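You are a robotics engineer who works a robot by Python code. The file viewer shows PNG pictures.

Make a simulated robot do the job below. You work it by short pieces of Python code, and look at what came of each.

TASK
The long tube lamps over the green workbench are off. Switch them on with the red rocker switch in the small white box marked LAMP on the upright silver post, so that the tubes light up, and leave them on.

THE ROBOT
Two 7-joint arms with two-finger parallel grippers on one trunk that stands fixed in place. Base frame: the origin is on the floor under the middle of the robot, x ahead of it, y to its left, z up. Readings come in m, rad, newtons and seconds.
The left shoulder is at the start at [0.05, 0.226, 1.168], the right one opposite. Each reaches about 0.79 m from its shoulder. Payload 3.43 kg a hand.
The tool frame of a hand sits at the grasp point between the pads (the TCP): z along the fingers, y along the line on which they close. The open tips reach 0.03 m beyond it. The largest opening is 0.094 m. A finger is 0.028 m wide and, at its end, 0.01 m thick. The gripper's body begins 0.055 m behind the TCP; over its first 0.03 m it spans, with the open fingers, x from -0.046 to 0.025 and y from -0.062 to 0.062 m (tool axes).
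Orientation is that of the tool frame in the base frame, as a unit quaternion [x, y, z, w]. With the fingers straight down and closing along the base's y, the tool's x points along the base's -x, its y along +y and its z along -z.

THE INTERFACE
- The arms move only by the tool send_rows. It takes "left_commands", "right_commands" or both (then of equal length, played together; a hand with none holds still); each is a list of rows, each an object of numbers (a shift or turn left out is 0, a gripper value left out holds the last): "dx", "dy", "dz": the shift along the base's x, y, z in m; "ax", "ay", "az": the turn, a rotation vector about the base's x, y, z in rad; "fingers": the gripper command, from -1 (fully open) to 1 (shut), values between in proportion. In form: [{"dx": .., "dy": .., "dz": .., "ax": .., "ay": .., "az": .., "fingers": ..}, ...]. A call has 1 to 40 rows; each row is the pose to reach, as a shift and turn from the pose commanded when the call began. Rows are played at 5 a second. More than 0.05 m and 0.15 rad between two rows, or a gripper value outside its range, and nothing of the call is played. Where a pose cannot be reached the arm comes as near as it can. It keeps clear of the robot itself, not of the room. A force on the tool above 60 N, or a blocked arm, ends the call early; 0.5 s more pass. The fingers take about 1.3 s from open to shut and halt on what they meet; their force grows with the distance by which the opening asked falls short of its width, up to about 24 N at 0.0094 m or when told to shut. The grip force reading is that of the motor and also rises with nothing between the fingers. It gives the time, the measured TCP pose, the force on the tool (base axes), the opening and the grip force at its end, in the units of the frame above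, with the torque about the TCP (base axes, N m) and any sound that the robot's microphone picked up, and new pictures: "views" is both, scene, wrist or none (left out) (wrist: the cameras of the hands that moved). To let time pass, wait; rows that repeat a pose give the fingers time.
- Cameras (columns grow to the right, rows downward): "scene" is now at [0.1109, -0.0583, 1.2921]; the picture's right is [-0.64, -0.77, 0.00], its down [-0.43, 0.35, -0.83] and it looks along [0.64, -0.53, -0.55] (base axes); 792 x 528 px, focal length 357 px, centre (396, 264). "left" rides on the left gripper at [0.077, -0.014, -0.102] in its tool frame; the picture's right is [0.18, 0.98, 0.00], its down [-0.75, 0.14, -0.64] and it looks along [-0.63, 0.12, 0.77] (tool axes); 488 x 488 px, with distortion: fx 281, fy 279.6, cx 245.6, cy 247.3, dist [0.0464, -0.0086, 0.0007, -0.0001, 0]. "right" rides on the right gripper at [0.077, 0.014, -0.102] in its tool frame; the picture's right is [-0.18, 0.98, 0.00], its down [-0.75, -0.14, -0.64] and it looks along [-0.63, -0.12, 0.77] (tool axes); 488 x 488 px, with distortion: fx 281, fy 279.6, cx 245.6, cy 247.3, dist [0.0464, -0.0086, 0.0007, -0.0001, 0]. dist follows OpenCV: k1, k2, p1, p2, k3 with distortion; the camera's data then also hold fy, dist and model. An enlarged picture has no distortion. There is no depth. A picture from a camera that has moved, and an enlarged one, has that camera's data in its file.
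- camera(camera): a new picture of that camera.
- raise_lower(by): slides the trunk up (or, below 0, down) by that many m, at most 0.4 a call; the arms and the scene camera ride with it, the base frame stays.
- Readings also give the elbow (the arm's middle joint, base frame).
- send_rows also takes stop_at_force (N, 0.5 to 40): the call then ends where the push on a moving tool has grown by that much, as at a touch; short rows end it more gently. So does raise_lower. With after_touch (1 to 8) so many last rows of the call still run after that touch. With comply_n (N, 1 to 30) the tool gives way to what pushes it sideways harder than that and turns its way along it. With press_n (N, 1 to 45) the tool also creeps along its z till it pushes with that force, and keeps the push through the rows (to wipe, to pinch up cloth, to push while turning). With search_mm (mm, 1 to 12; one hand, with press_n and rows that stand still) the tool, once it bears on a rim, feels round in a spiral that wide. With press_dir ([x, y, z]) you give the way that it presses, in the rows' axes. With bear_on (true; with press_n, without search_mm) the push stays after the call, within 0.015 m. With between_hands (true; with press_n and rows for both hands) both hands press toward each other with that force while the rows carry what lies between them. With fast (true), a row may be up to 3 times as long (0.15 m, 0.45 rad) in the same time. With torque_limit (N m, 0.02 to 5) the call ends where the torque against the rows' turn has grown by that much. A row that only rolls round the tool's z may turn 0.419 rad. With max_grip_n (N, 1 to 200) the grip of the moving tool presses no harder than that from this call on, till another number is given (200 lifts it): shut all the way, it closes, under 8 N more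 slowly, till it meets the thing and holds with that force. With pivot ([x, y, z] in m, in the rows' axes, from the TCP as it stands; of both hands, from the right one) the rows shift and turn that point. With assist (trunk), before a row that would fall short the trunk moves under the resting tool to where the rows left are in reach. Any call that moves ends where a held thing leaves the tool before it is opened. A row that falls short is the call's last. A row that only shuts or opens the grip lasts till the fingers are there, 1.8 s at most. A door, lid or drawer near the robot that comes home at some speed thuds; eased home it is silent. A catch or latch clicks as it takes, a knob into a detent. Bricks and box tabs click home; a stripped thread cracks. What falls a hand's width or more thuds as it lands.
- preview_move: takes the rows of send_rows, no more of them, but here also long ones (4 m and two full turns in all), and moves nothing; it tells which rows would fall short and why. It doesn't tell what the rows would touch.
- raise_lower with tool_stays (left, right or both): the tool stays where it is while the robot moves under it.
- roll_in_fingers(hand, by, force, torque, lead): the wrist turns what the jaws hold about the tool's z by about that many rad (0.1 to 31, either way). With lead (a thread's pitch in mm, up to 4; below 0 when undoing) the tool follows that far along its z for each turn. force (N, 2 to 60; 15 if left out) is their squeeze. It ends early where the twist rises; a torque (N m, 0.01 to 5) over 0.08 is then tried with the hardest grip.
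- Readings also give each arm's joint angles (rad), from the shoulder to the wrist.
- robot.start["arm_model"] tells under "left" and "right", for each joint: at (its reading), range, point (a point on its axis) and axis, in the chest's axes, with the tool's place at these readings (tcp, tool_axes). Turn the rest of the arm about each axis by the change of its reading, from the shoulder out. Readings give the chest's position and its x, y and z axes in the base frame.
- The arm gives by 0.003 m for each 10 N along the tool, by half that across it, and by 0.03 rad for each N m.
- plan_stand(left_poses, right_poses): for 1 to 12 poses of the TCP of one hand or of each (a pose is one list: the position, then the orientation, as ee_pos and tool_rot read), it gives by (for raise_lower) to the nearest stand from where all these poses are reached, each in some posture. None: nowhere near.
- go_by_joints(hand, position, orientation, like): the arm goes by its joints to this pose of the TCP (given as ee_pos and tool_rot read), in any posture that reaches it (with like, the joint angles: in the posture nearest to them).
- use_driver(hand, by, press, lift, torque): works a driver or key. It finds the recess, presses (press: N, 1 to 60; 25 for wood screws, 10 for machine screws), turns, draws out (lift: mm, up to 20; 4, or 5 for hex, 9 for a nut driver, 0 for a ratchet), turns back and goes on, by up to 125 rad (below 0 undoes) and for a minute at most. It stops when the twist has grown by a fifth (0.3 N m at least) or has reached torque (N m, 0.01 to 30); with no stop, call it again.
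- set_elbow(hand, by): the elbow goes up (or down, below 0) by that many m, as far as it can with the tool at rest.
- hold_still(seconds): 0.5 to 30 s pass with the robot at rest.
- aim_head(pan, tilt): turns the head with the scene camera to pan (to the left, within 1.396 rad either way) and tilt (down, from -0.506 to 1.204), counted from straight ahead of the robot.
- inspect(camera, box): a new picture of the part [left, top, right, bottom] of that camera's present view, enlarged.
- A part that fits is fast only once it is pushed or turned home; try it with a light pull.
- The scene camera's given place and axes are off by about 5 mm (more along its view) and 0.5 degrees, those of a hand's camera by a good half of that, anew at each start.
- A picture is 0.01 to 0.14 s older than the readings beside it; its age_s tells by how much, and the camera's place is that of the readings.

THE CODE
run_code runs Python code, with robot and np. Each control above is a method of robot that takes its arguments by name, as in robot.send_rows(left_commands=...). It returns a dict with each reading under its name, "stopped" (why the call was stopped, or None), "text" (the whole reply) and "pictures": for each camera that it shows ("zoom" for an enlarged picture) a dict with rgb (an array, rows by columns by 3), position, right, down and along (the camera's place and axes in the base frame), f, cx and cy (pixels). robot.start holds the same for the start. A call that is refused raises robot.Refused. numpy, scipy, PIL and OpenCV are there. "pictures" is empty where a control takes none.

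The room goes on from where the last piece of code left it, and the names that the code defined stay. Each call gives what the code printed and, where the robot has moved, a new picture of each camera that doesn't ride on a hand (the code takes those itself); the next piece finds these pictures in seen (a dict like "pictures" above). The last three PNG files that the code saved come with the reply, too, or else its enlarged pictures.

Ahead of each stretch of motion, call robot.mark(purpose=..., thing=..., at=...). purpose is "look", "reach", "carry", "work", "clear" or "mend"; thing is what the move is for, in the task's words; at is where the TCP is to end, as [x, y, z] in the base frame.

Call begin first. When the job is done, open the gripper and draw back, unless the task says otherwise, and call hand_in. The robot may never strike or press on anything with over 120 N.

Request:
begin()

```text
The code runs in /workdir/runs/start0.
t: 0.0
left_ee_pos: [0.3469, -0.0099, 1.2545]
left_tool_rot: [-0.002, 1.0, -0.001, 0.001]
left_wrist_force: [-0.2, -0.8, -0.4]
left_wrist_torque: [0.01, 0.01, -0.01]
left_width: 0.094
left_gripper_force: 0.1
left_joint angles: [2.527, 0.171, -1.84, 1.477, -0.637, 1.627, -1.943]
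left_elbow: [0.2295, 0.2593, 1.4107]
right_ee_pos: [0.2323, -0.3384, 1.2077]
right_tool_rot: [-0.001, 1.0, 0.0, 0.0]
right_wrist_force: [0.2, 0.3, -0.3]
right_wrist_torque: [0.0, 0.02, 0.01]
right_width: 0.0939
right_gripper_force: 0.1
right_joint angles: [0.503, 2.073, 0.168, 2.175, -0.775, 1.831, -2.519]
right_elbow: [-0.0046, -0.4891, 1.3093]
trunk travel left (down, up): [-0.195, 0.071]
chest position: [0.0008, 0.0004, 1.1677]
chest axes: [[1.0, 0.0, 0.0], [0.0, 1.0, 0.0], [0.0, 0.0, 1.0]]
head pan, tilt: [-0.688, 0.586]
at 0 s; pictures: scene
```

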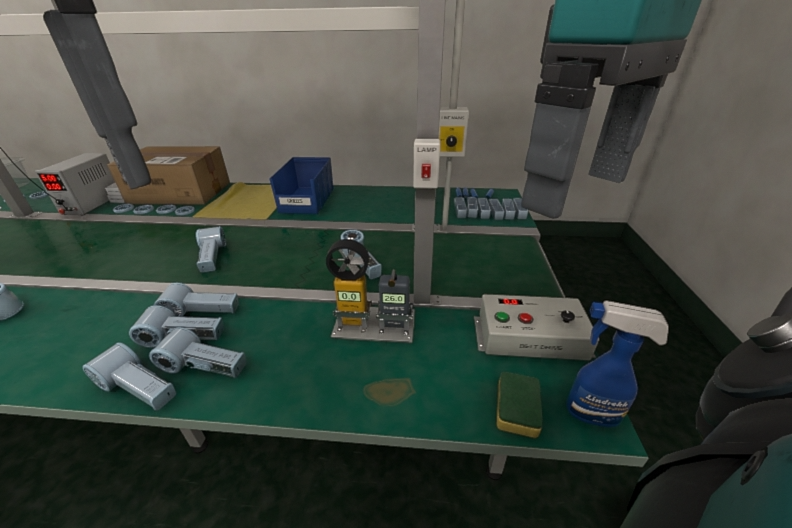

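```python
print(robot.start.keys())
p=robot.start['pictures']['scene']
print({k:v for k,v in p.items() if k!='rgb'})
print(robot.start['arm_model'])
r=robot.inspect(camera='scene',box=[380,100,500,200])
print(r['text'])
print({k:v for k,v in r['pictures']['zoom'].items() if k!='rgb'})
from PIL import Image
Image.fromarray(r['pictures']['zoom']['rgb']).save('z.png')
for c in ['left','right']:
    q=robot.camera(camera=c)
    Image.fromarray(q['pictures'][c]['rgb']).save(c+'.png')
    print({k:v for k,v in q['pictures'][c].items() if k!='rgb'})
```

```text
dict_keys(['stopped', 'text', 't', 'left_ee_pos', 'left_tool_rot', 'left_wrist_force', 'left_wrist_torque', 'left_width', 'left_gripper_force', 'left_joint angles', 'left_elbow', 'right_ee_pos', 'right_tool_rot', 'right_wrist_force', 'right_wrist_torque', 'right_width', 'right_gripper_force', 'right_joint angles', 'right_elbow', 'trunk travel left (down, up)', 'chest position', 'chest axes', 'head pan, tilt', 'pictures', 'arm_model'])
{'position': array([ 0.1109, -0.0583,  1.2921]), 'right': array([-0.635 , -0.7725,  0.    ]), 'down': array([-0.4271,  0.3511, -0.8332]), 'along': array([ 0.6437, -0.5291, -0.5529]), 'f': 356.7, 'cx': 396.0, 'cy': 264.0, 'age_s': 0.117}
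{'left': {'at': [2.52706, 0.17157, -1.83975, 1.47602, -0.63635, 1.6263, -1.94273], 'range': [[-1.15192, 2.96706], [-0.40143, 2.56563], [-2.56563, 2.56563], [0.03491, 2.51327], [-2.86234, 2.86234], [-2.00713, 2.00713], [-3.00197, 3.00197]], 'point': [[0.05, 0.1612, 0.0], [0.05, 0.2256, 0.0], [0.1018, 0.2412, 0.0734], [0.2288, 0.2585, 0.2442], [0.2738, 0.1762, 0.2657], [0.3467, -0.0096, 0.2771], [0.3467, -0.0097, 0.2221]], 'axis': [[0.0, -1.0, 0.0], [-0.817, 0.0, 0.5766], [-0.5681, -0.1707, -0.8051], [0.7615, 0.2619, -0.5929], [-0.3644, 0.9295, -0.0574], [0.931, 0.365, 0.0006], [-0.0012, 0.0015, 1.0]], 'slides': [False, False, False, False, False, False, False], 'tcp': [0.3469, -0.0099, 0.0871], 'tool_axes': [[-1.0, -0.0016, -0.0012], [-0.0016, 1.0, -0.0015], [0.0012, -0.0015, -1.0]]}, 'right': {'at': [0.50196, 2.07363, 0.16842, 2.17398, -0.77562, 1.8305, -2.51903], 'range': [[-1.15192, 2.96706], [-0.40143, 2.56563], [-2.56563, 2.56563], [0.03491, 2.51327], [-2.86234, 2.86234], [-2.00713, 2.00713], [-3.00197, 3.00197]], 'point': [[0.05, -0.1612, 0.0], [0.05, -0.2256, 0.0], [0.0289, -0.3055, 0.0385], [-0.0046, -0.4902, 0.1404], [0.0745, -0.4507, 0.1784], [0.2314, -0.338, 0.2298], [0.2314, -0.338, 0.1748]], 'axis': [[0.0, -1.0, 0.0], [-0.8766, 0.0, -0.4811], [-0.2318, -0.8762, 0.4224], [-0.5626, 0.475, 0.6766], [0.7851, 0.5636, 0.257], [-0.5832, 0.8123, 0.0], [0.0002, 0.0001, -1.0]], 'slides': [False, False, False, False, False, False, False], 'tcp': [0.2315, -0.338, 0.0398], 'tool_axes': [[-1.0, -0.0001, -0.0002], [-0.0001, 1.0, 0.0001], [0.0002, 0.0001, -1.0]]}}
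5.28 times; it has an f, cx and cy of its own
{'position': array([ 0.1109, -0.0583,  1.2921]), 'right': array([-0.635 , -0.7725,  0.    ]), 'down': array([-0.4271,  0.3511, -0.8332]), 'along': array([ 0.6437, -0.5291, -0.5529]), 'f': 1883.3, 'cx': 163.7, 'cy': 865.9, 'age_s': 0.117}
{'position': array([ 0.2702, -0.0231,  1.357 ]), 'right': array([-1.864e-01,  9.825e-01, -7.000e-04]), 'down': array([0.7533, 0.1435, 0.6418]), 'along': array([ 0.6307,  0.119 , -0.7668]), 'f': 281.0, 'cx': 245.6, 'cy': 247.3, 'fy': 279.6, 'dist': array([ 0.0464, -0.0086,  0.0007, -0.0001,  0.    ]), 'model': 'radial', 'age_s': 0.137}
{'position': array([ 0.1553, -0.3244,  1.3092]), 'right': array([ 1.841e-01,  9.829e-01, -2.000e-04]), 'down': array([ 0.754 , -0.141 ,  0.6416]), 'along': array([ 0.6305, -0.1183, -0.7671]), 'f': 281.0, 'cx': 245.6, 'cy': 247.3, 'fy': 279.6, 'dist': array([ 0.0464, -0.0086,  0.0007, -0.0001,  0.    ]), 'model': 'radial', 'age_s': 0.135}
at 0 s; pictures: z.png, left.png, right.png
```

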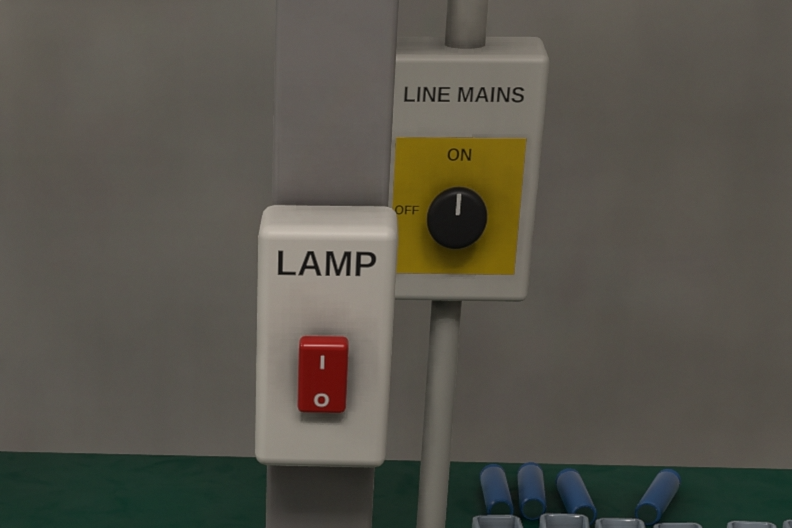

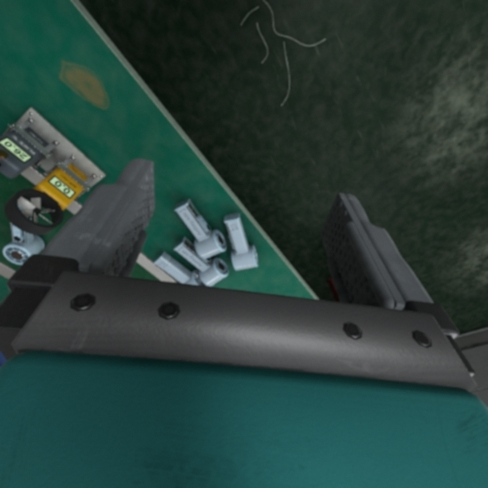

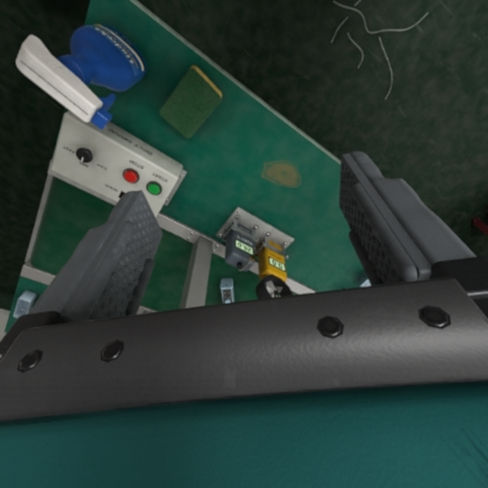

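```python
import cv2
from scipy.spatial.transform import Rotation as R
Z={}
def zoom(name,cam,box):
    r=robot.inspect(camera=cam,box=box); z=r['pictures']['zoom']; Z[name]=z
    Image.fromarray(z['rgb']).save(name+'.png'); print(name,z['rgb'].shape,z['f'],z['cx'],z['cy'],z.get('fy'))
    return z
def ray(p,u,v):
    if 'dist' in p and p['dist'] is not None and np.any(p['dist']):
        K=np.array([[p['f'],0,p['cx']],[0,p.get('fy',p['f']),p['cy']],[0,0,1]])
        x,y=cv2.undistortPoints(np.array([[[u,v]]],float),K,np.array(p['dist']))[0,0]
    else:
        x=(u-p['cx'])/p['f'];y=(v-p['cy'])/p.get('fy',p['f'])
    d=p['right']*x+p['down']*y+p['along']
    return np.array(p['position']),d/np.linalg.norm(d)
def tri(*rs):
    A=np.zeros((3,3));b=np.zeros(3)
    for o,d in rs:
        M=np.eye(3)-np.outer(d,d);A+=M;b+=M@o
    X=np.linalg.solve(A,b)
    return X,[float(np.linalg.norm(np.cross(X-o,d))) for o,d in rs]
def proj(p,X):
    d=np.array(X)-p['position'];z=d@p['along']
    x,y=d@p['right']/z,d@p['down']/z
    if 'dist' in p:
        k1,k2,p1,p2,k3=p['dist'];r2=x*x+y*y;s=1+k1*r2+k2*r2*r2
        x,y=x*s+2*p1*x*y+p2*(r2+2*x*x),y*s+p1*(r2+2*y*y)+2*p2*x*y
    return np.array([p['cx']+p['f']*x,p['cy']+p.get('fy',p['f'])*y])
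Z['sw0']=r['pictures']['zoom']
zoom('s1','scene',[320,230,560,390])
zoom('r1','right',[110,130,310,330])
zoom('l1','left',[0,50,160,210])
```

```text
s1 (528, 792, 3) 1177.0 250.8 112.2 None
r1 (488, 488, 3) 686.7 329.4 285.8 None
l1 (488, 488, 3) 871.0 743.2 601.2 None
at 0 s; pictures: s1.png, r1.png, l1.png
```

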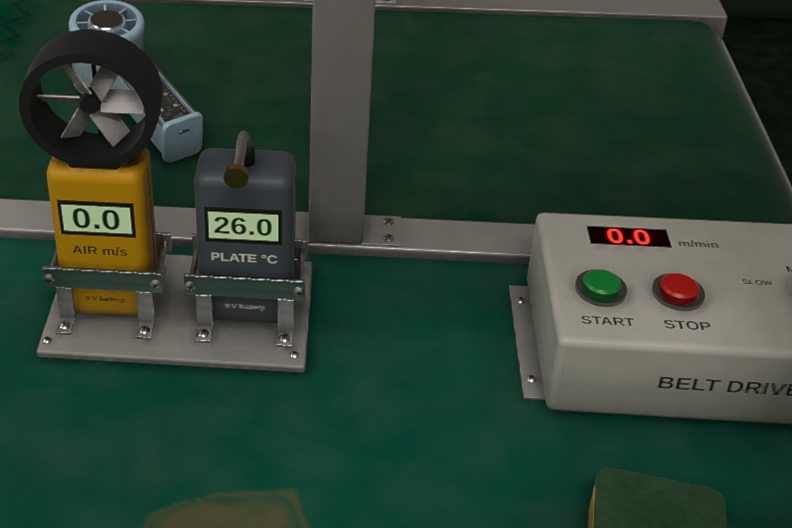

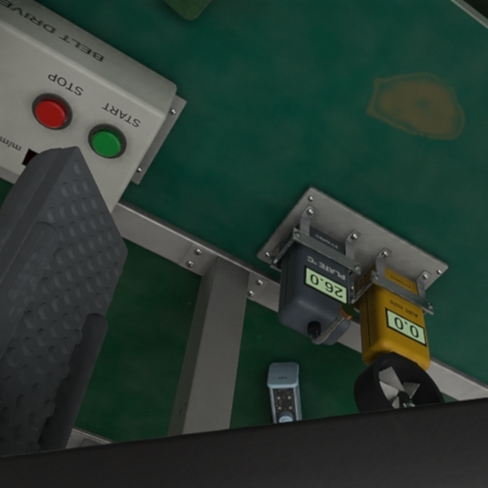

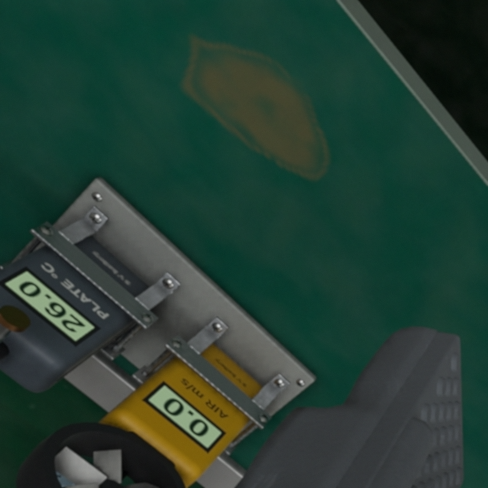

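```python
S,Rr,L=Z['s1'],Z['r1'],Z['l1']
pts={'green':[(S,601,284),(Rr,106,142)],'red':[(S,679,288),(Rr,51,112)],
'plate screw R':[(S,294,354),(Rr,311,199),(L,98,197)],'plate screw L':[(S,46,340),(Rr,439,271),(L,301,382)],
'postscrew front':[(S,388.5,237),(Rr,198,251.5)],'postscrew back':[(S,388.5,222),(Rr,190,264)],
'post FR':[(S,362,244),(Rr,219,258)],'post FL':[(S,309,242),(Rr,249,272)],
'belt screw f':[(S,531,379),(Rr,174,111)],'belt screw b':[(S,521,300),(Rr,140,170)]}
P={}
for k,v in pts.items():
    X,e=tri(*[ray(*a) for a in v]);P[k]=X;print(k,X.round(4),np.round(e,4))
sc=robot.start['pictures']['scene']
def onz(r,z): o,d=r;return o+d*(z-o[2])/d[2]
z=P['plate screw R'][2]-0.008
a=onz(ray(sc,0,405),z);b=onz(ray(sc,647,458),z);print(a,b,(b-a)/np.linalg.norm(b-a))
print(ray(Z['sw0'],322,362))
zoom('sw1','scene',[404,132,450,194])
```

```text
green [ 0.3761 -0.5405  0.8322] [0.0022 0.0022]
red [ 0.3442 -0.5701  0.8344] [0.0023 0.0023]
plate screw R [ 0.5033 -0.4087  0.7576] [0.0067 0.0031 0.0057]
plate screw L [ 0.6138 -0.2965  0.7567] [0.0063 0.003  0.0053]
postscrew front [ 0.5268 -0.5226  0.7802] [0.002 0.002]
postscrew back [ 0.5403 -0.5355  0.7787] [0.0013 0.0013]
post FR [ 0.5367 -0.5054  0.7787] [0.0001 0.0001]
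post FL [ 0.5636 -0.4825  0.7744] [0.0009 0.0009]
belt screw f [ 0.3846 -0.4991  0.7758] [0.0016 0.0016]
belt screw b [ 0.4322 -0.5468  0.7767] [0.0014 0.0014]
[0.83633086 0.22902206 0.7496375 ] [ 0.09180119 -0.53372769  0.7496375 ] [-0.6985082  -0.71560205  0.        ]
(array([ 0.1109, -0.0583,  1.2921]), array([ 0.67842747, -0.66241724, -0.31770989]))
sw1 (528, 792, 3) 3037.5 132.0 1124.1 None
at 0 s; pictures: sw1.png
```

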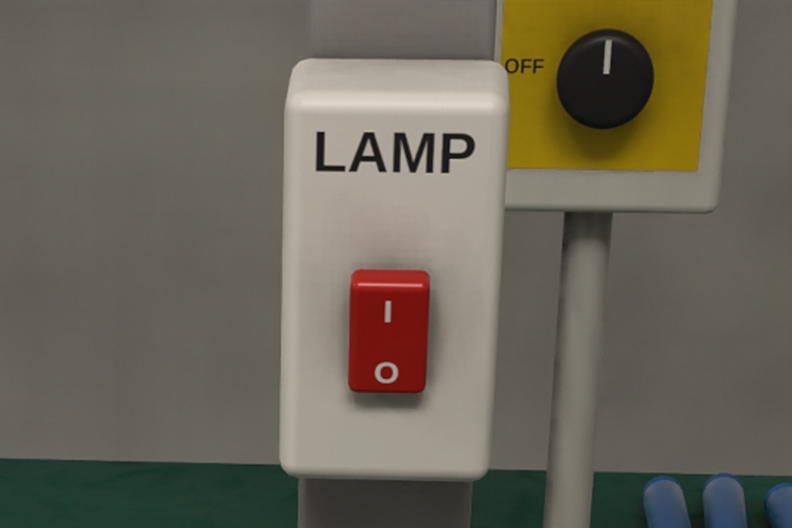

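```python
n=np.array([0.7156,-0.6985,0]);lat=np.array([0.6985,0.7156,0])
def onp(r,X0,n=n): o,d=r;return o+d*((X0-o)@n)/(d@n)
post=(P['post FR']+P['post FL'])/2
W=Z['sw1']
tb=onp(ray(W,400,59),post);print('top back',tb)
tf=onz(ray(W,397,100),tb[2]);print('top front',tf,(tb-tf)@n)
for nm,(u,v) in dict(TL=(284,105),TR=(508,107),BL=(280,477),BR=(488,479),rTL=(351,271),rTR=(430,271),rBL=(348,392),rBR=(426,393)).items():
    X=onp(ray(W,u,v),tf);print(nm,X.round(4),round(X@lat,4))
I=onp(ray(W,388,311),tf-0.008*n);print('I',I)
print(np.linalg.norm(I-np.array([0.05,-0.226,1.168])))
```

```text
top back [ 0.55343182 -0.49059117  1.1356323 ]
top front [ 0.53217758 -0.46955081  1.1356323 ] 0.029906224461020887
TL [ 0.5471 -0.4543  1.1342] 0.0571
TR [ 0.5175 -0.4846  1.1348] 0.0147
BL [ 0.5462 -0.4552  1.0599] 0.0558
BR [ 0.5168 -0.4853  1.0609] 0.0137
rTL [ 0.5373 -0.4643  1.1027] 0.0431
rTR [ 0.5266 -0.4753  1.1031] 0.0277
rBL [ 0.5371 -0.4645  1.0782] 0.0427
rBR [ 0.5262 -0.4756  1.0785] 0.0272
I [ 0.52632113 -0.46409769  1.09759352]
0.537149327099301
at 0 s; pictures: none, as the robot has not moved
```

```python
z=zoom('f1','scene',[500,120,660,230])
st=robot.start
p0=np.array(st['right_ee_pos']);R0=R.from_quat(st['right_tool_rot'])
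im=z['rgb'].copy()
for sy in (-1,1):
    for x in (-0.014,0.014):
        for y in (0.047,0.057):
            u=proj(z,p0+R0.apply([x,sy*y,0.03]));cv2.circle(im,tuple(int(a) for a in u),3,(255,0,0),-1)
Image.fromarray(im).save('f1.png')
up=np.array([0,0,1.])
def ori(th):
    zt=n*np.cos(th)-up*np.sin(th);xt=-n*np.sin(th)-up*np.cos(th);yt=np.cross(zt,xt)
    return R.from_matrix(np.c_[xt,yt,zt])
def rows(p0,R0,p1,R1,N,f0=None,f1=None):
    rv=(R1*R0.inv()).as_rotvec();out=[]
    for i in range(1,N+1):
        t=i/N;s=t*t*(3-2*t);d=(p1-p0)*s;a=rv*s
        row=dict(dx=d[0],dy=d[1],dz=d[2],ax=a[0],ay=a[1],az=a[2])
        if f1 is not None: row['fingers']=f0+(f1-f0)*min(1,t*1.4)
        out.append({k:float(v) for k,v in row.items()})
    return out
for th in (20,30,40):
    R1=ori(np.radians(th));tip=np.array([-0.01,0,0.03])
    p1=I-0.06*n-R1.apply(tip)
    rr=rows(p0,R0,p1,R1,16,-1,1)
    last=dict(rr[-1]);last['dx']+=0.07*n[0];last['dy']+=0.07*n[1]
    print(th,p1,robot.preview_move(right_commands=rr+[last])['text'])
print('anemometer top',onp(ray(S,92,32),P['plate screw L']+0.04*n))
```

```text
f1 (528, 792, 3) 1712.1 -487.2 691.2 None
20 [ 0.46076415 -0.40010726  1.0984572 ] every row is in reach
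30 [ 0.46121514 -0.40054747  1.10393327] every row is in reach
40 [ 0.46233975 -0.40164521  1.10921671] every row is in reach
anemometer top [ 0.61252156 -0.35511496  0.96398463]
at 0 s; pictures: scene, f1.png
```

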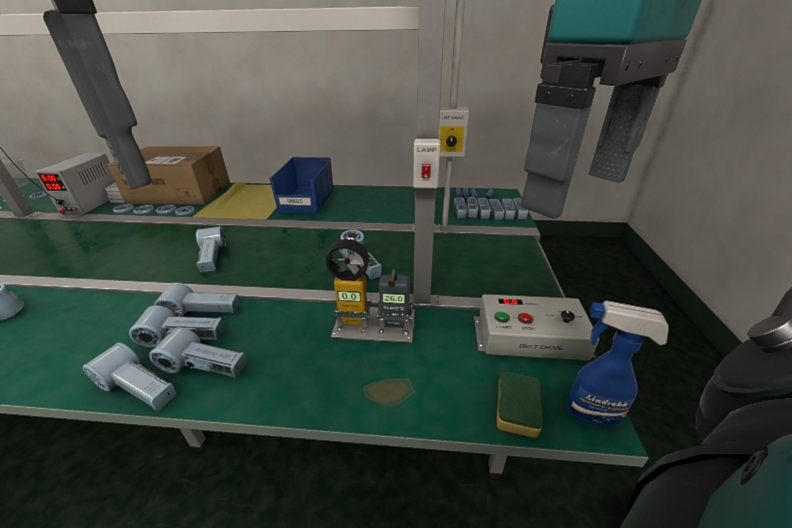

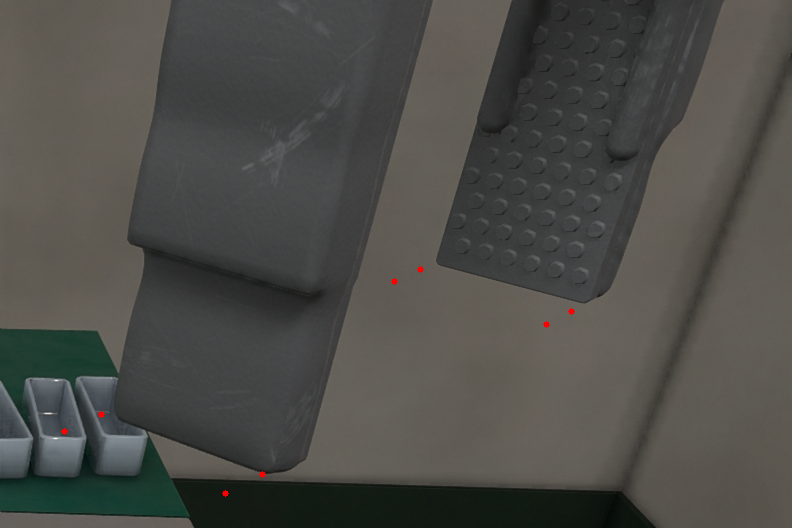

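```python
R1=ori(np.radians(30));tip=np.array([-0.014,0,0.03])
p1=I-0.06*n-R1.apply(tip)
print(np.linalg.norm((R1*R0.inv()).as_rotvec()))
robot.mark(purpose='reach',thing='red rocker switch in the LAMP box',at=[float(a) for a in p1])
r=robot.send_rows(right_commands=rows(p0,R0,p1,R1,14,-1,0),views='wrist')
print(r['text'])
w1=r['pictures']['right'];Image.fromarray(w1['rgb']).save('w1.png');cur=r
u=proj(w1,I);print(u)
z=zoom('w1z','right',[int(u[0]-70),int(u[1]-70),int(u[0]+70),int(u[1]+70)])
```

```text
1.2811064562567909
t: 3.3
left_ee_pos: [0.3469, -0.0099, 1.2545]
left_tool_rot: [-0.002, 1.0, -0.001, 0.001]
left_wrist_force: [0.3, 1.1, 0.4]
left_wrist_torque: [0.03, 0.0, 0.06]
left_width: 0.094
left_gripper_force: 0.0
left_joint angles: [2.527, 0.171, -1.84, 1.477, -0.637, 1.627, -1.943]
left_elbow: [0.2295, 0.2593, 1.4107]
right_ee_pos: [0.4587, -0.3991, 1.1007]
right_tool_rot: [0.328, 0.802, -0.187, 0.463]
right_wrist_force: [-0.3, -0.2, 0.4]
right_wrist_torque: [0.01, -0.02, 0.0]
right_width: 0.0466
right_gripper_force: 0.1
right_joint angles: [-0.408, 2.313, 0.246, 2.234, -2.264, 1.271, -1.051]
right_elbow: [0.1511, -0.4469, 1.3534]
right joints allow a turn about the tool's z of: [4.363, -2.094]
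trunk travel left (down, up): [-0.195, 0.071]
chest position: [0.0008, 0.0004, 1.1677]
chest axes: [[1.0, 0.0, 0.0], [0.0, 1.0, 0.0], [0.0, 0.0, 1.0]]
head pan, tilt: [-0.688, 0.586]
[255.75747473 215.44366909]
w1z (488, 488, 3) 978.9 211.3 356.2 None
at 3 s; pictures: scene, w1.png, w1z.png
```

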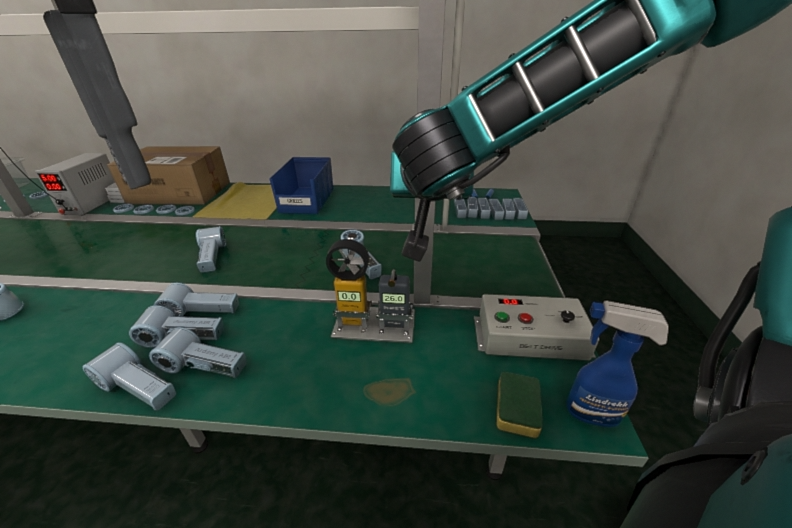

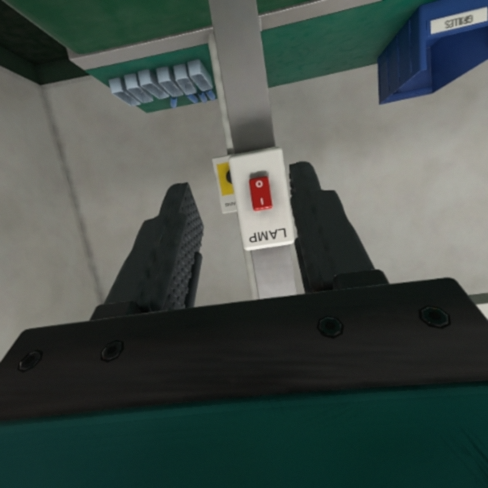

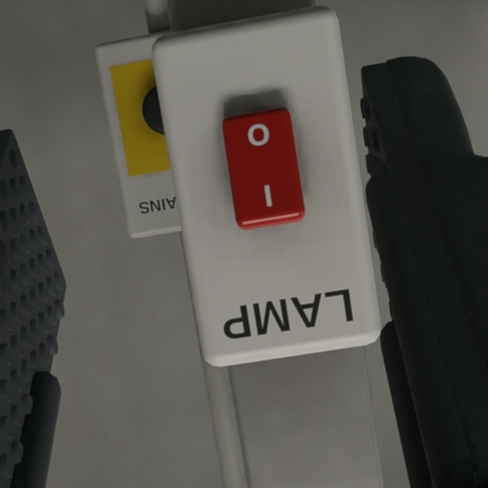

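```python
A=Z['w1z']
f={'I':((388,311),(268,195.5)),'O':((386,372.5),(258.5,135)),'L corner':((317,171),(346,290)),'P foot':((444,173),(248,304))}
Q={}
for k,(a,b) in f.items():
    X,e=tri(ray(W,*a),ray(A,*b));Q[k]=X
    Xw=onp(ray(A,*b),X)
    print(k,X.round(4),np.round(e,4),'n',round(X@n,4),'wrist lat,z',round(Xw@lat,4),round(Xw[2],4))
print('I est',I@n,I@lat,I[2],'face',tf@n)
# scale-based depth: width of the word LAMP
for D in (0.69,0.70,0.71,0.72,0.73):
    a=np.linalg.norm(onp(ray(W,316,132),D*n)-onp(ray(W,476,133),D*n))
    b=np.linalg.norm(onp(ray(A,353,320),D*n)-onp(ray(A,226,339),D*n))
    a2=np.linalg.norm(onp(ray(W,281,400),D*n)-onp(ray(W,493,401),D*n))
    b2=np.linalg.norm(onp(ray(A,163,112),D*n)-onp(ray(A,346,83),D*n))
    print(D,a,b,a2,b2)
z=zoom('w1f','right',[160,130,340,310])
pc=np.array(cur['right_ee_pos']);Rc=R.from_quat(cur['right_tool_rot'])
im=cv2.resize(z['rgb'],None,fx=2,fy=2);im=(255*(im/255.)**0.6).astype(np.uint8)
for sy in (-1,1):
    for x in (-0.014,0.014):
        for y in (0.0233,0.0333):
            u=proj(z,pc+Rc.apply([x,sy*y,0.03]));cv2.circle(im,tuple(int(2*a) for a in u),3,(255,0,0),-1)
Image.fromarray(im).save('w1f.png')
```

```text
I [ 0.55   -0.4836  1.0877] [0.0026 0.0026] n 0.7314 wrist lat,z 0.0407 1.088
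O [ 0.555  -0.4889  1.0722] [0.0026 0.0026] n 0.7386 wrist lat,z 0.0404 1.0725
L corner [ 0.5623 -0.4736  1.1148] [0.0029 0.0029] n 0.7332 wrist lat,z 0.0568 1.1148
P foot [ 0.5468 -0.4941  1.1146] [0.0028 0.0028] n 0.7364 wrist lat,z 0.0311 1.115
I est 0.7008076361348784 0.035527001207310734 1.097593522490108 face 0.7088075210148782
0.69 0.02941026283011868 0.027546562840194074 0.0409351952645972 0.038256980912860616
0.7 0.0299263086902292 0.02886536077393011 0.04165346283572103 0.040088542537138463
0.71 0.030442354550339522 0.030184158707666033 0.042371730406844846 0.04192010416141623
0.72 0.030958400410449845 0.03150295664140191 0.04308999797796879 0.043751665785694026
0.73 0.03147444627056021 0.03282175457513791 0.043808265549092736 0.04558322740997178
w1f (488, 488, 3) 762.3 232.0 317.5 None
at 3 s; pictures: w1f.png
```

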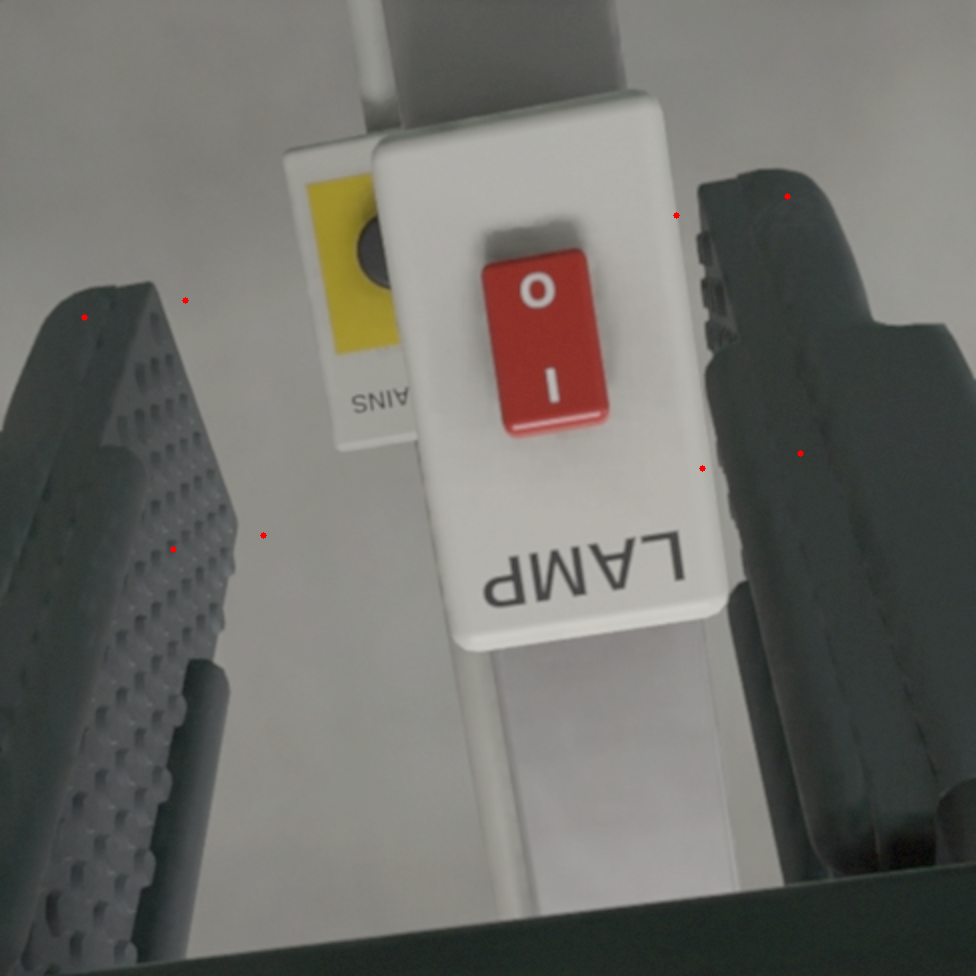

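```python
T=onp(ray(A,268,195.5),0.708*n);T[2]+=0.002
print(T,T@lat)
p2=T-0.015*n-R1.apply(tip)
robot.mark(purpose='reach',thing='red rocker switch in the LAMP box',at=[float(a) for a in p2])
r=robot.send_rows(right_commands=rows(p1,R1,p2,R1,6,0,1),views='wrist');cur=r
print(r['text'])
w2=r['pictures']['right'];Image.fromarray(w2['rgb']).save('w2.png')
z=zoom('w2f','right',[160,130,340,310])
im=cv2.resize(z['rgb'],None,fx=2,fy=2);im=(255*(im/255.)**0.6).astype(np.uint8)
for D,c in ((0.714,(255,0,0)),(0.735,(0,0,255))):
    for uv in [(372,142),(660,92),(728,610),(458,652),(685,580),(484,600)]:
        X=onp(ray(Z['w1f'],uv[0]/2,uv[1]/2),D*n);cv2.circle(im,tuple(int(2*a) for a in proj(z,X)),3,c,-1)
Image.fromarray(im).save('w2f.png')
```

```text
[ 0.53571694 -0.46475415  1.08970268] 0.041620210359913146
t: 5.0
left_ee_pos: [0.3469, -0.0099, 1.2546]
left_tool_rot: [-0.002, 1.0, -0.001, 0.001]
left_wrist_force: [-0.9, 0.1, -0.6]
left_wrist_torque: [0.01, -0.02, -0.03]
left_width: 0.094
left_gripper_force: 0.1
left_joint angles: [2.527, 0.171, -1.84, 1.477, -0.637, 1.627, -1.943]
left_elbow: [0.2276, 0.2617, 1.4121]
right_ee_pos: [0.5006, -0.4309, 1.0939]
right_tool_rot: [0.329, 0.802, -0.187, 0.462]
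right_wrist_force: [-0.2, -0.1, 0.3]
right_wrist_torque: [-0.01, -0.01, 0.01]
right_width: 0.0
right_gripper_force: 17.8
right_joint angles: [-0.501, 2.311, 0.243, 2.044, -2.292, 1.148, -1.121]
right_elbow: [0.1665, -0.4462, 1.3433]
right joints allow a turn about the tool's z of: [4.538, -2.094]
trunk travel left (down, up): [-0.195, 0.071]
chest position: [0.0008, 0.0004, 1.1677]
chest axes: [[1.0, 0.0, 0.0], [0.0, 1.0, 0.0], [0.0, 0.0, 1.0]]
head pan, tilt: [-0.688, 0.586]
w2f (488, 488, 3) 762.3 232.0 317.5 None
at 5 s; pictures: scene, w2.png, w2f.png
```

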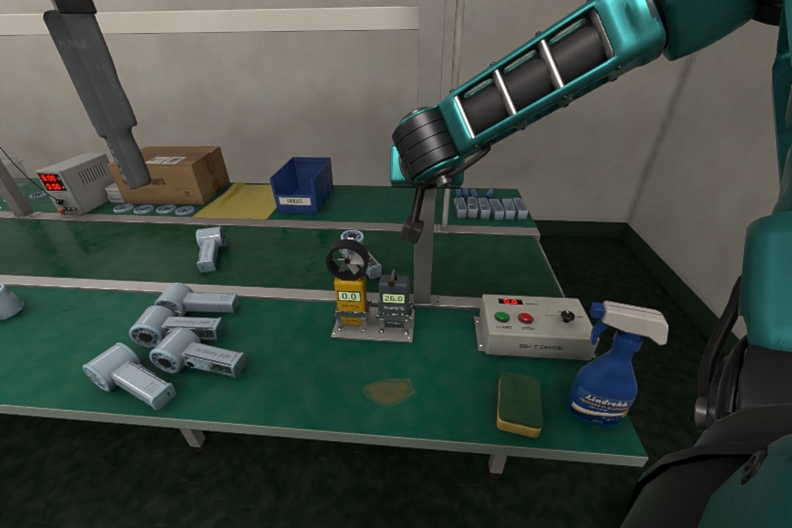

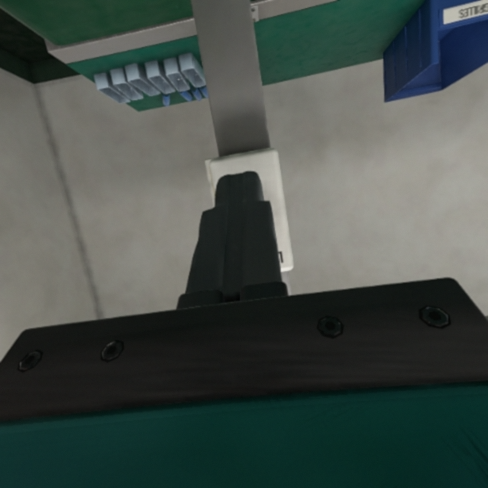

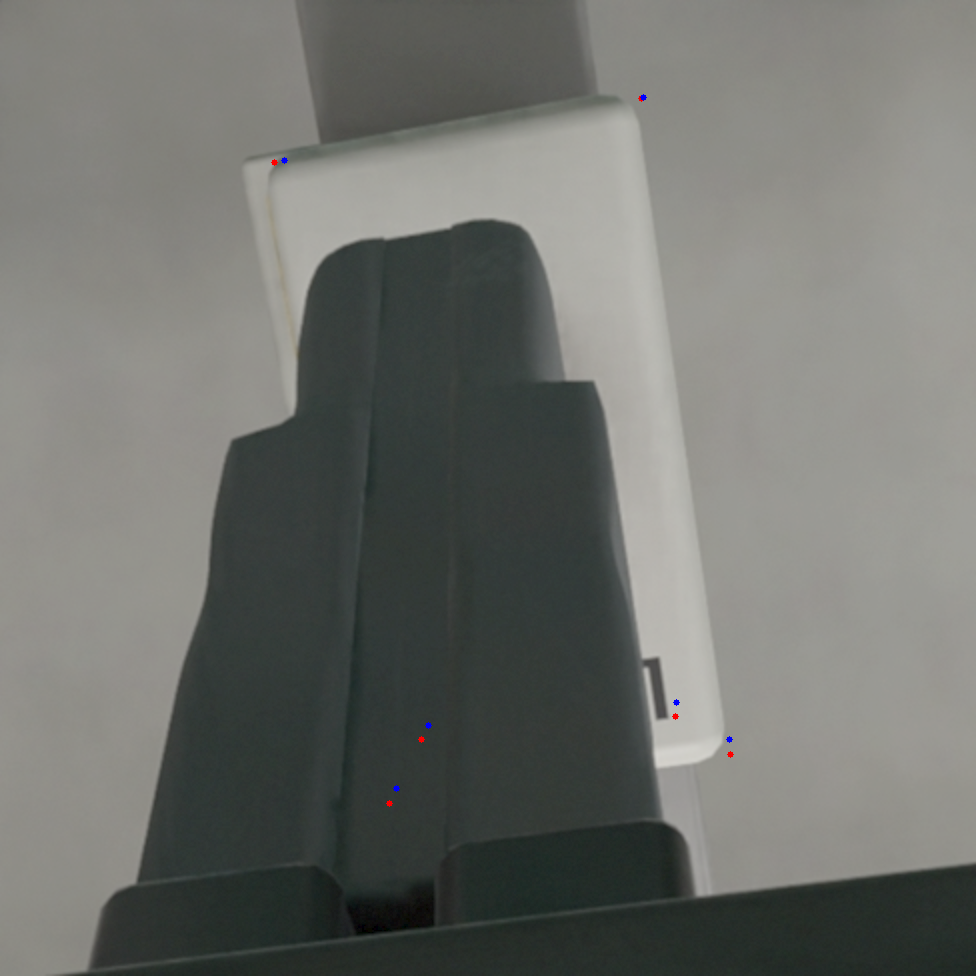

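```python
before=seen['scene']['rgb'].astype(float)
robot.mark(purpose='work',thing='red rocker switch in the LAMP box',at=[float(a) for a in p2+0.019*n])
ds=[0.004,0.008]+list(np.arange(0.010,0.0255,0.0015))
r=robot.send_rows(right_commands=[dict(dx=float(d*n[0]),dy=float(d*n[1])) for d in ds],stop_at_force=7,views='both');cur=r
print(r['text'],r['stopped'])
pc=np.array(r['right_ee_pos']);print('went',(pc-p2)@n)
print(before[250:450,:300].mean(),r['pictures']['scene']['rgb'][250:450,:300].mean())
Image.fromarray(r['pictures']['right']['rgb']).save('w3.png')
```

```text
t: 8.4
left_ee_pos: [0.3465, -0.0096, 1.2547]
left_tool_rot: [-0.002, 1.0, -0.001, 0.001]
left_wrist_force: [-0.4, -0.2, 0.5]
left_wrist_torque: [0.04, -0.03, -0.01]
left_width: 0.094
left_gripper_force: 0.1
left_joint angles: [2.527, 0.171, -1.84, 1.477, -0.637, 1.627, -1.943]
left_elbow: [0.2307, 0.2545, 1.4139]
right_ee_pos: [0.5181, -0.446, 1.0951]
right_tool_rot: [0.328, 0.801, -0.187, 0.464]
right_wrist_force: [-2.0, 1.1, 1.8]
right_wrist_torque: [-0.03, -0.02, 0.03]
right_width: 0.0
right_gripper_force: 18.4
right_joint angles: [-0.532, 2.314, 0.244, 1.96, -2.286, 1.094, -1.157]
right_elbow: [0.1708, -0.4458, 1.3399]
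right joints allow a turn about the tool's z of: [4.538, -1.92]
trunk travel left (down, up): [-0.196, 0.071]
chest position: [0.0004, 0.0006, 1.1677]
chest axes: [[1.0, 0.0, 0.0005], [0.0, 1.0, -0.0003], [-0.0005, 0.0003, 1.0]]
head pan, tilt: [-0.688, 0.586]
heard: click
stopped in row 13 (right hand): the force on the tool changed by as much as was asked; the commanded pose now lies on the row's line, as far along as the tool got stopped in row 13 (right hand): the force on the tool changed by as much as was asked; the commanded pose now lies on the row's line, as far along as the tool got
went 0.022273857086096114
66.05074444444445 106.07861111111112
at 8 s; pictures: scene, w3.png
```

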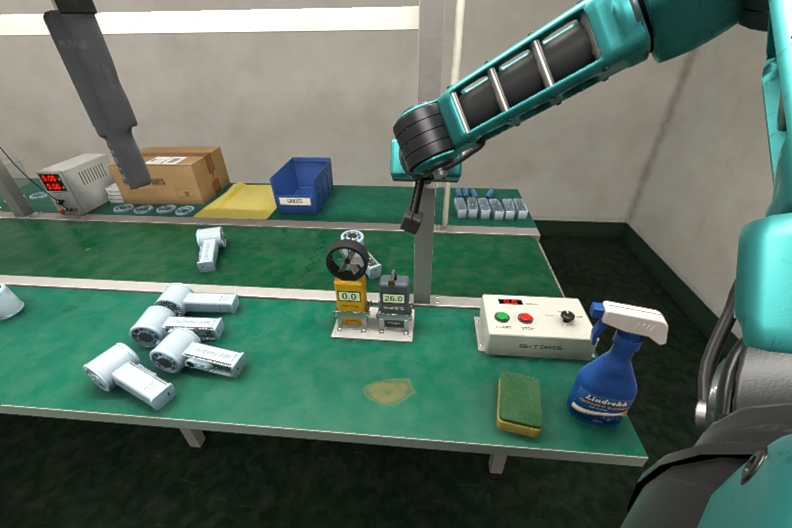

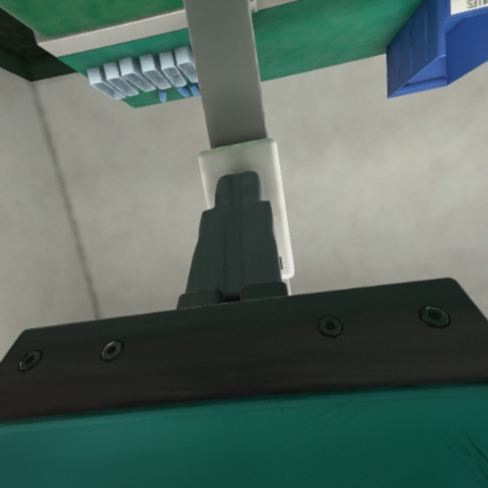

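```python
p3=pc-0.13*n+np.array([0,0,0.01])
rr=rows(pc,R1,p3,R1,9)
for i,row in enumerate(rr): row['fingers']=float(np.clip(1-2*(i-1)/6,-1,1))
pv=robot.preview_move(right_commands=rr)['text'];print(pv)
assert 'every row is in reach' in pv
robot.mark(purpose='clear',thing='red rocker switch in the LAMP box',at=[float(a) for a in p3])
r=robot.send_rows(right_commands=rr,views='both');cur=r
print(r['text'])
print(r['pictures']['scene']['rgb'][250:450,:300].mean())
w4=r['pictures']['right'];Image.fromarray(w4['rgb']).save('w4.png')
u=proj(w4,T)
z=zoom('w4z','right',[int(u[0]-50),int(u[1]-50),int(u[0]+50),int(u[1]+50)])
```

```text
every row is in reach
t: 10.7
left_ee_pos: [0.347, -0.01, 1.2545]
left_tool_rot: [-0.002, 1.0, -0.001, 0.001]
left_wrist_force: [-0.5, 0.9, -0.1]
left_wrist_torque: [0.02, 0.04, 0.0]
left_width: 0.094
left_gripper_force: 0.1
left_joint angles: [2.525, 0.173, -1.84, 1.478, -0.637, 1.625, -1.943]
left_elbow: [0.2267, 0.2594, 1.4133]
right_ee_pos: [0.4248, -0.3574, 1.1023]
right_tool_rot: [0.33, 0.801, -0.187, 0.463]
right_wrist_force: [-0.1, 0.0, -0.2]
right_wrist_torque: [0.03, 0.02, 0.0]
right_width: 0.0936
right_gripper_force: 0.1
right_joint angles: [-0.435, 2.323, 0.372, 2.384, -2.208, 1.438, -0.958]
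right_elbow: [0.1576, -0.4396, 1.3557]
right joints allow a turn about the tool's z of: [4.189, -2.094]
trunk travel left (down, up): [-0.196, 0.071]
chest position: [-0.0004, -0.0002, 1.1696]
chest axes: [[1.0, 0.0, 0.0], [0.0, 1.0, 0.0001], [0.0, -0.0001, 1.0]]
head pan, tilt: [-0.688, 0.586]
106.50118888888889
w4z (488, 488, 3) 1370.7 178.6 469.7 None
at 11 s; pictures: scene, w4.png, w4z.png
```

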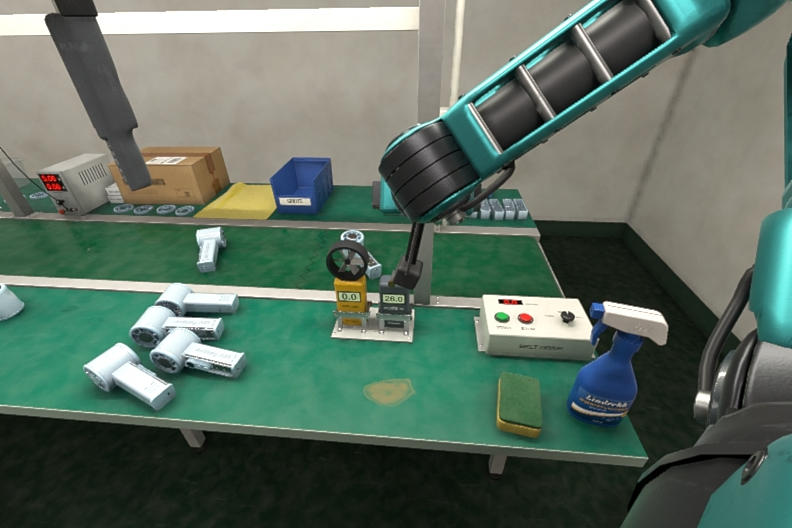

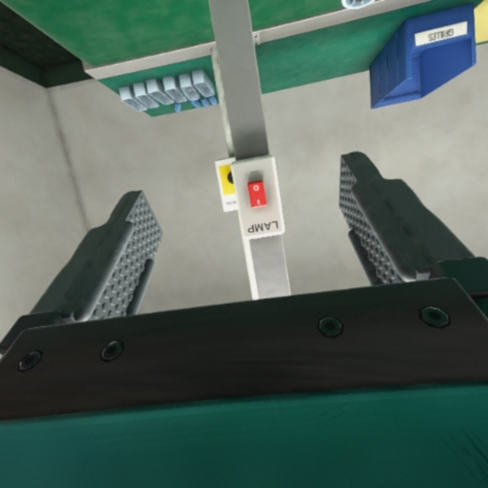

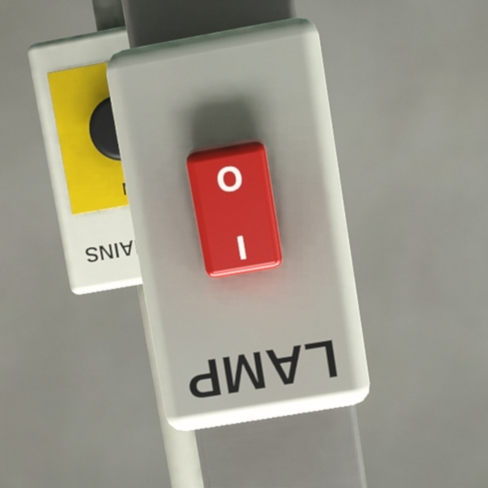

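Request:
hand_in()

```text
Handed in.
```

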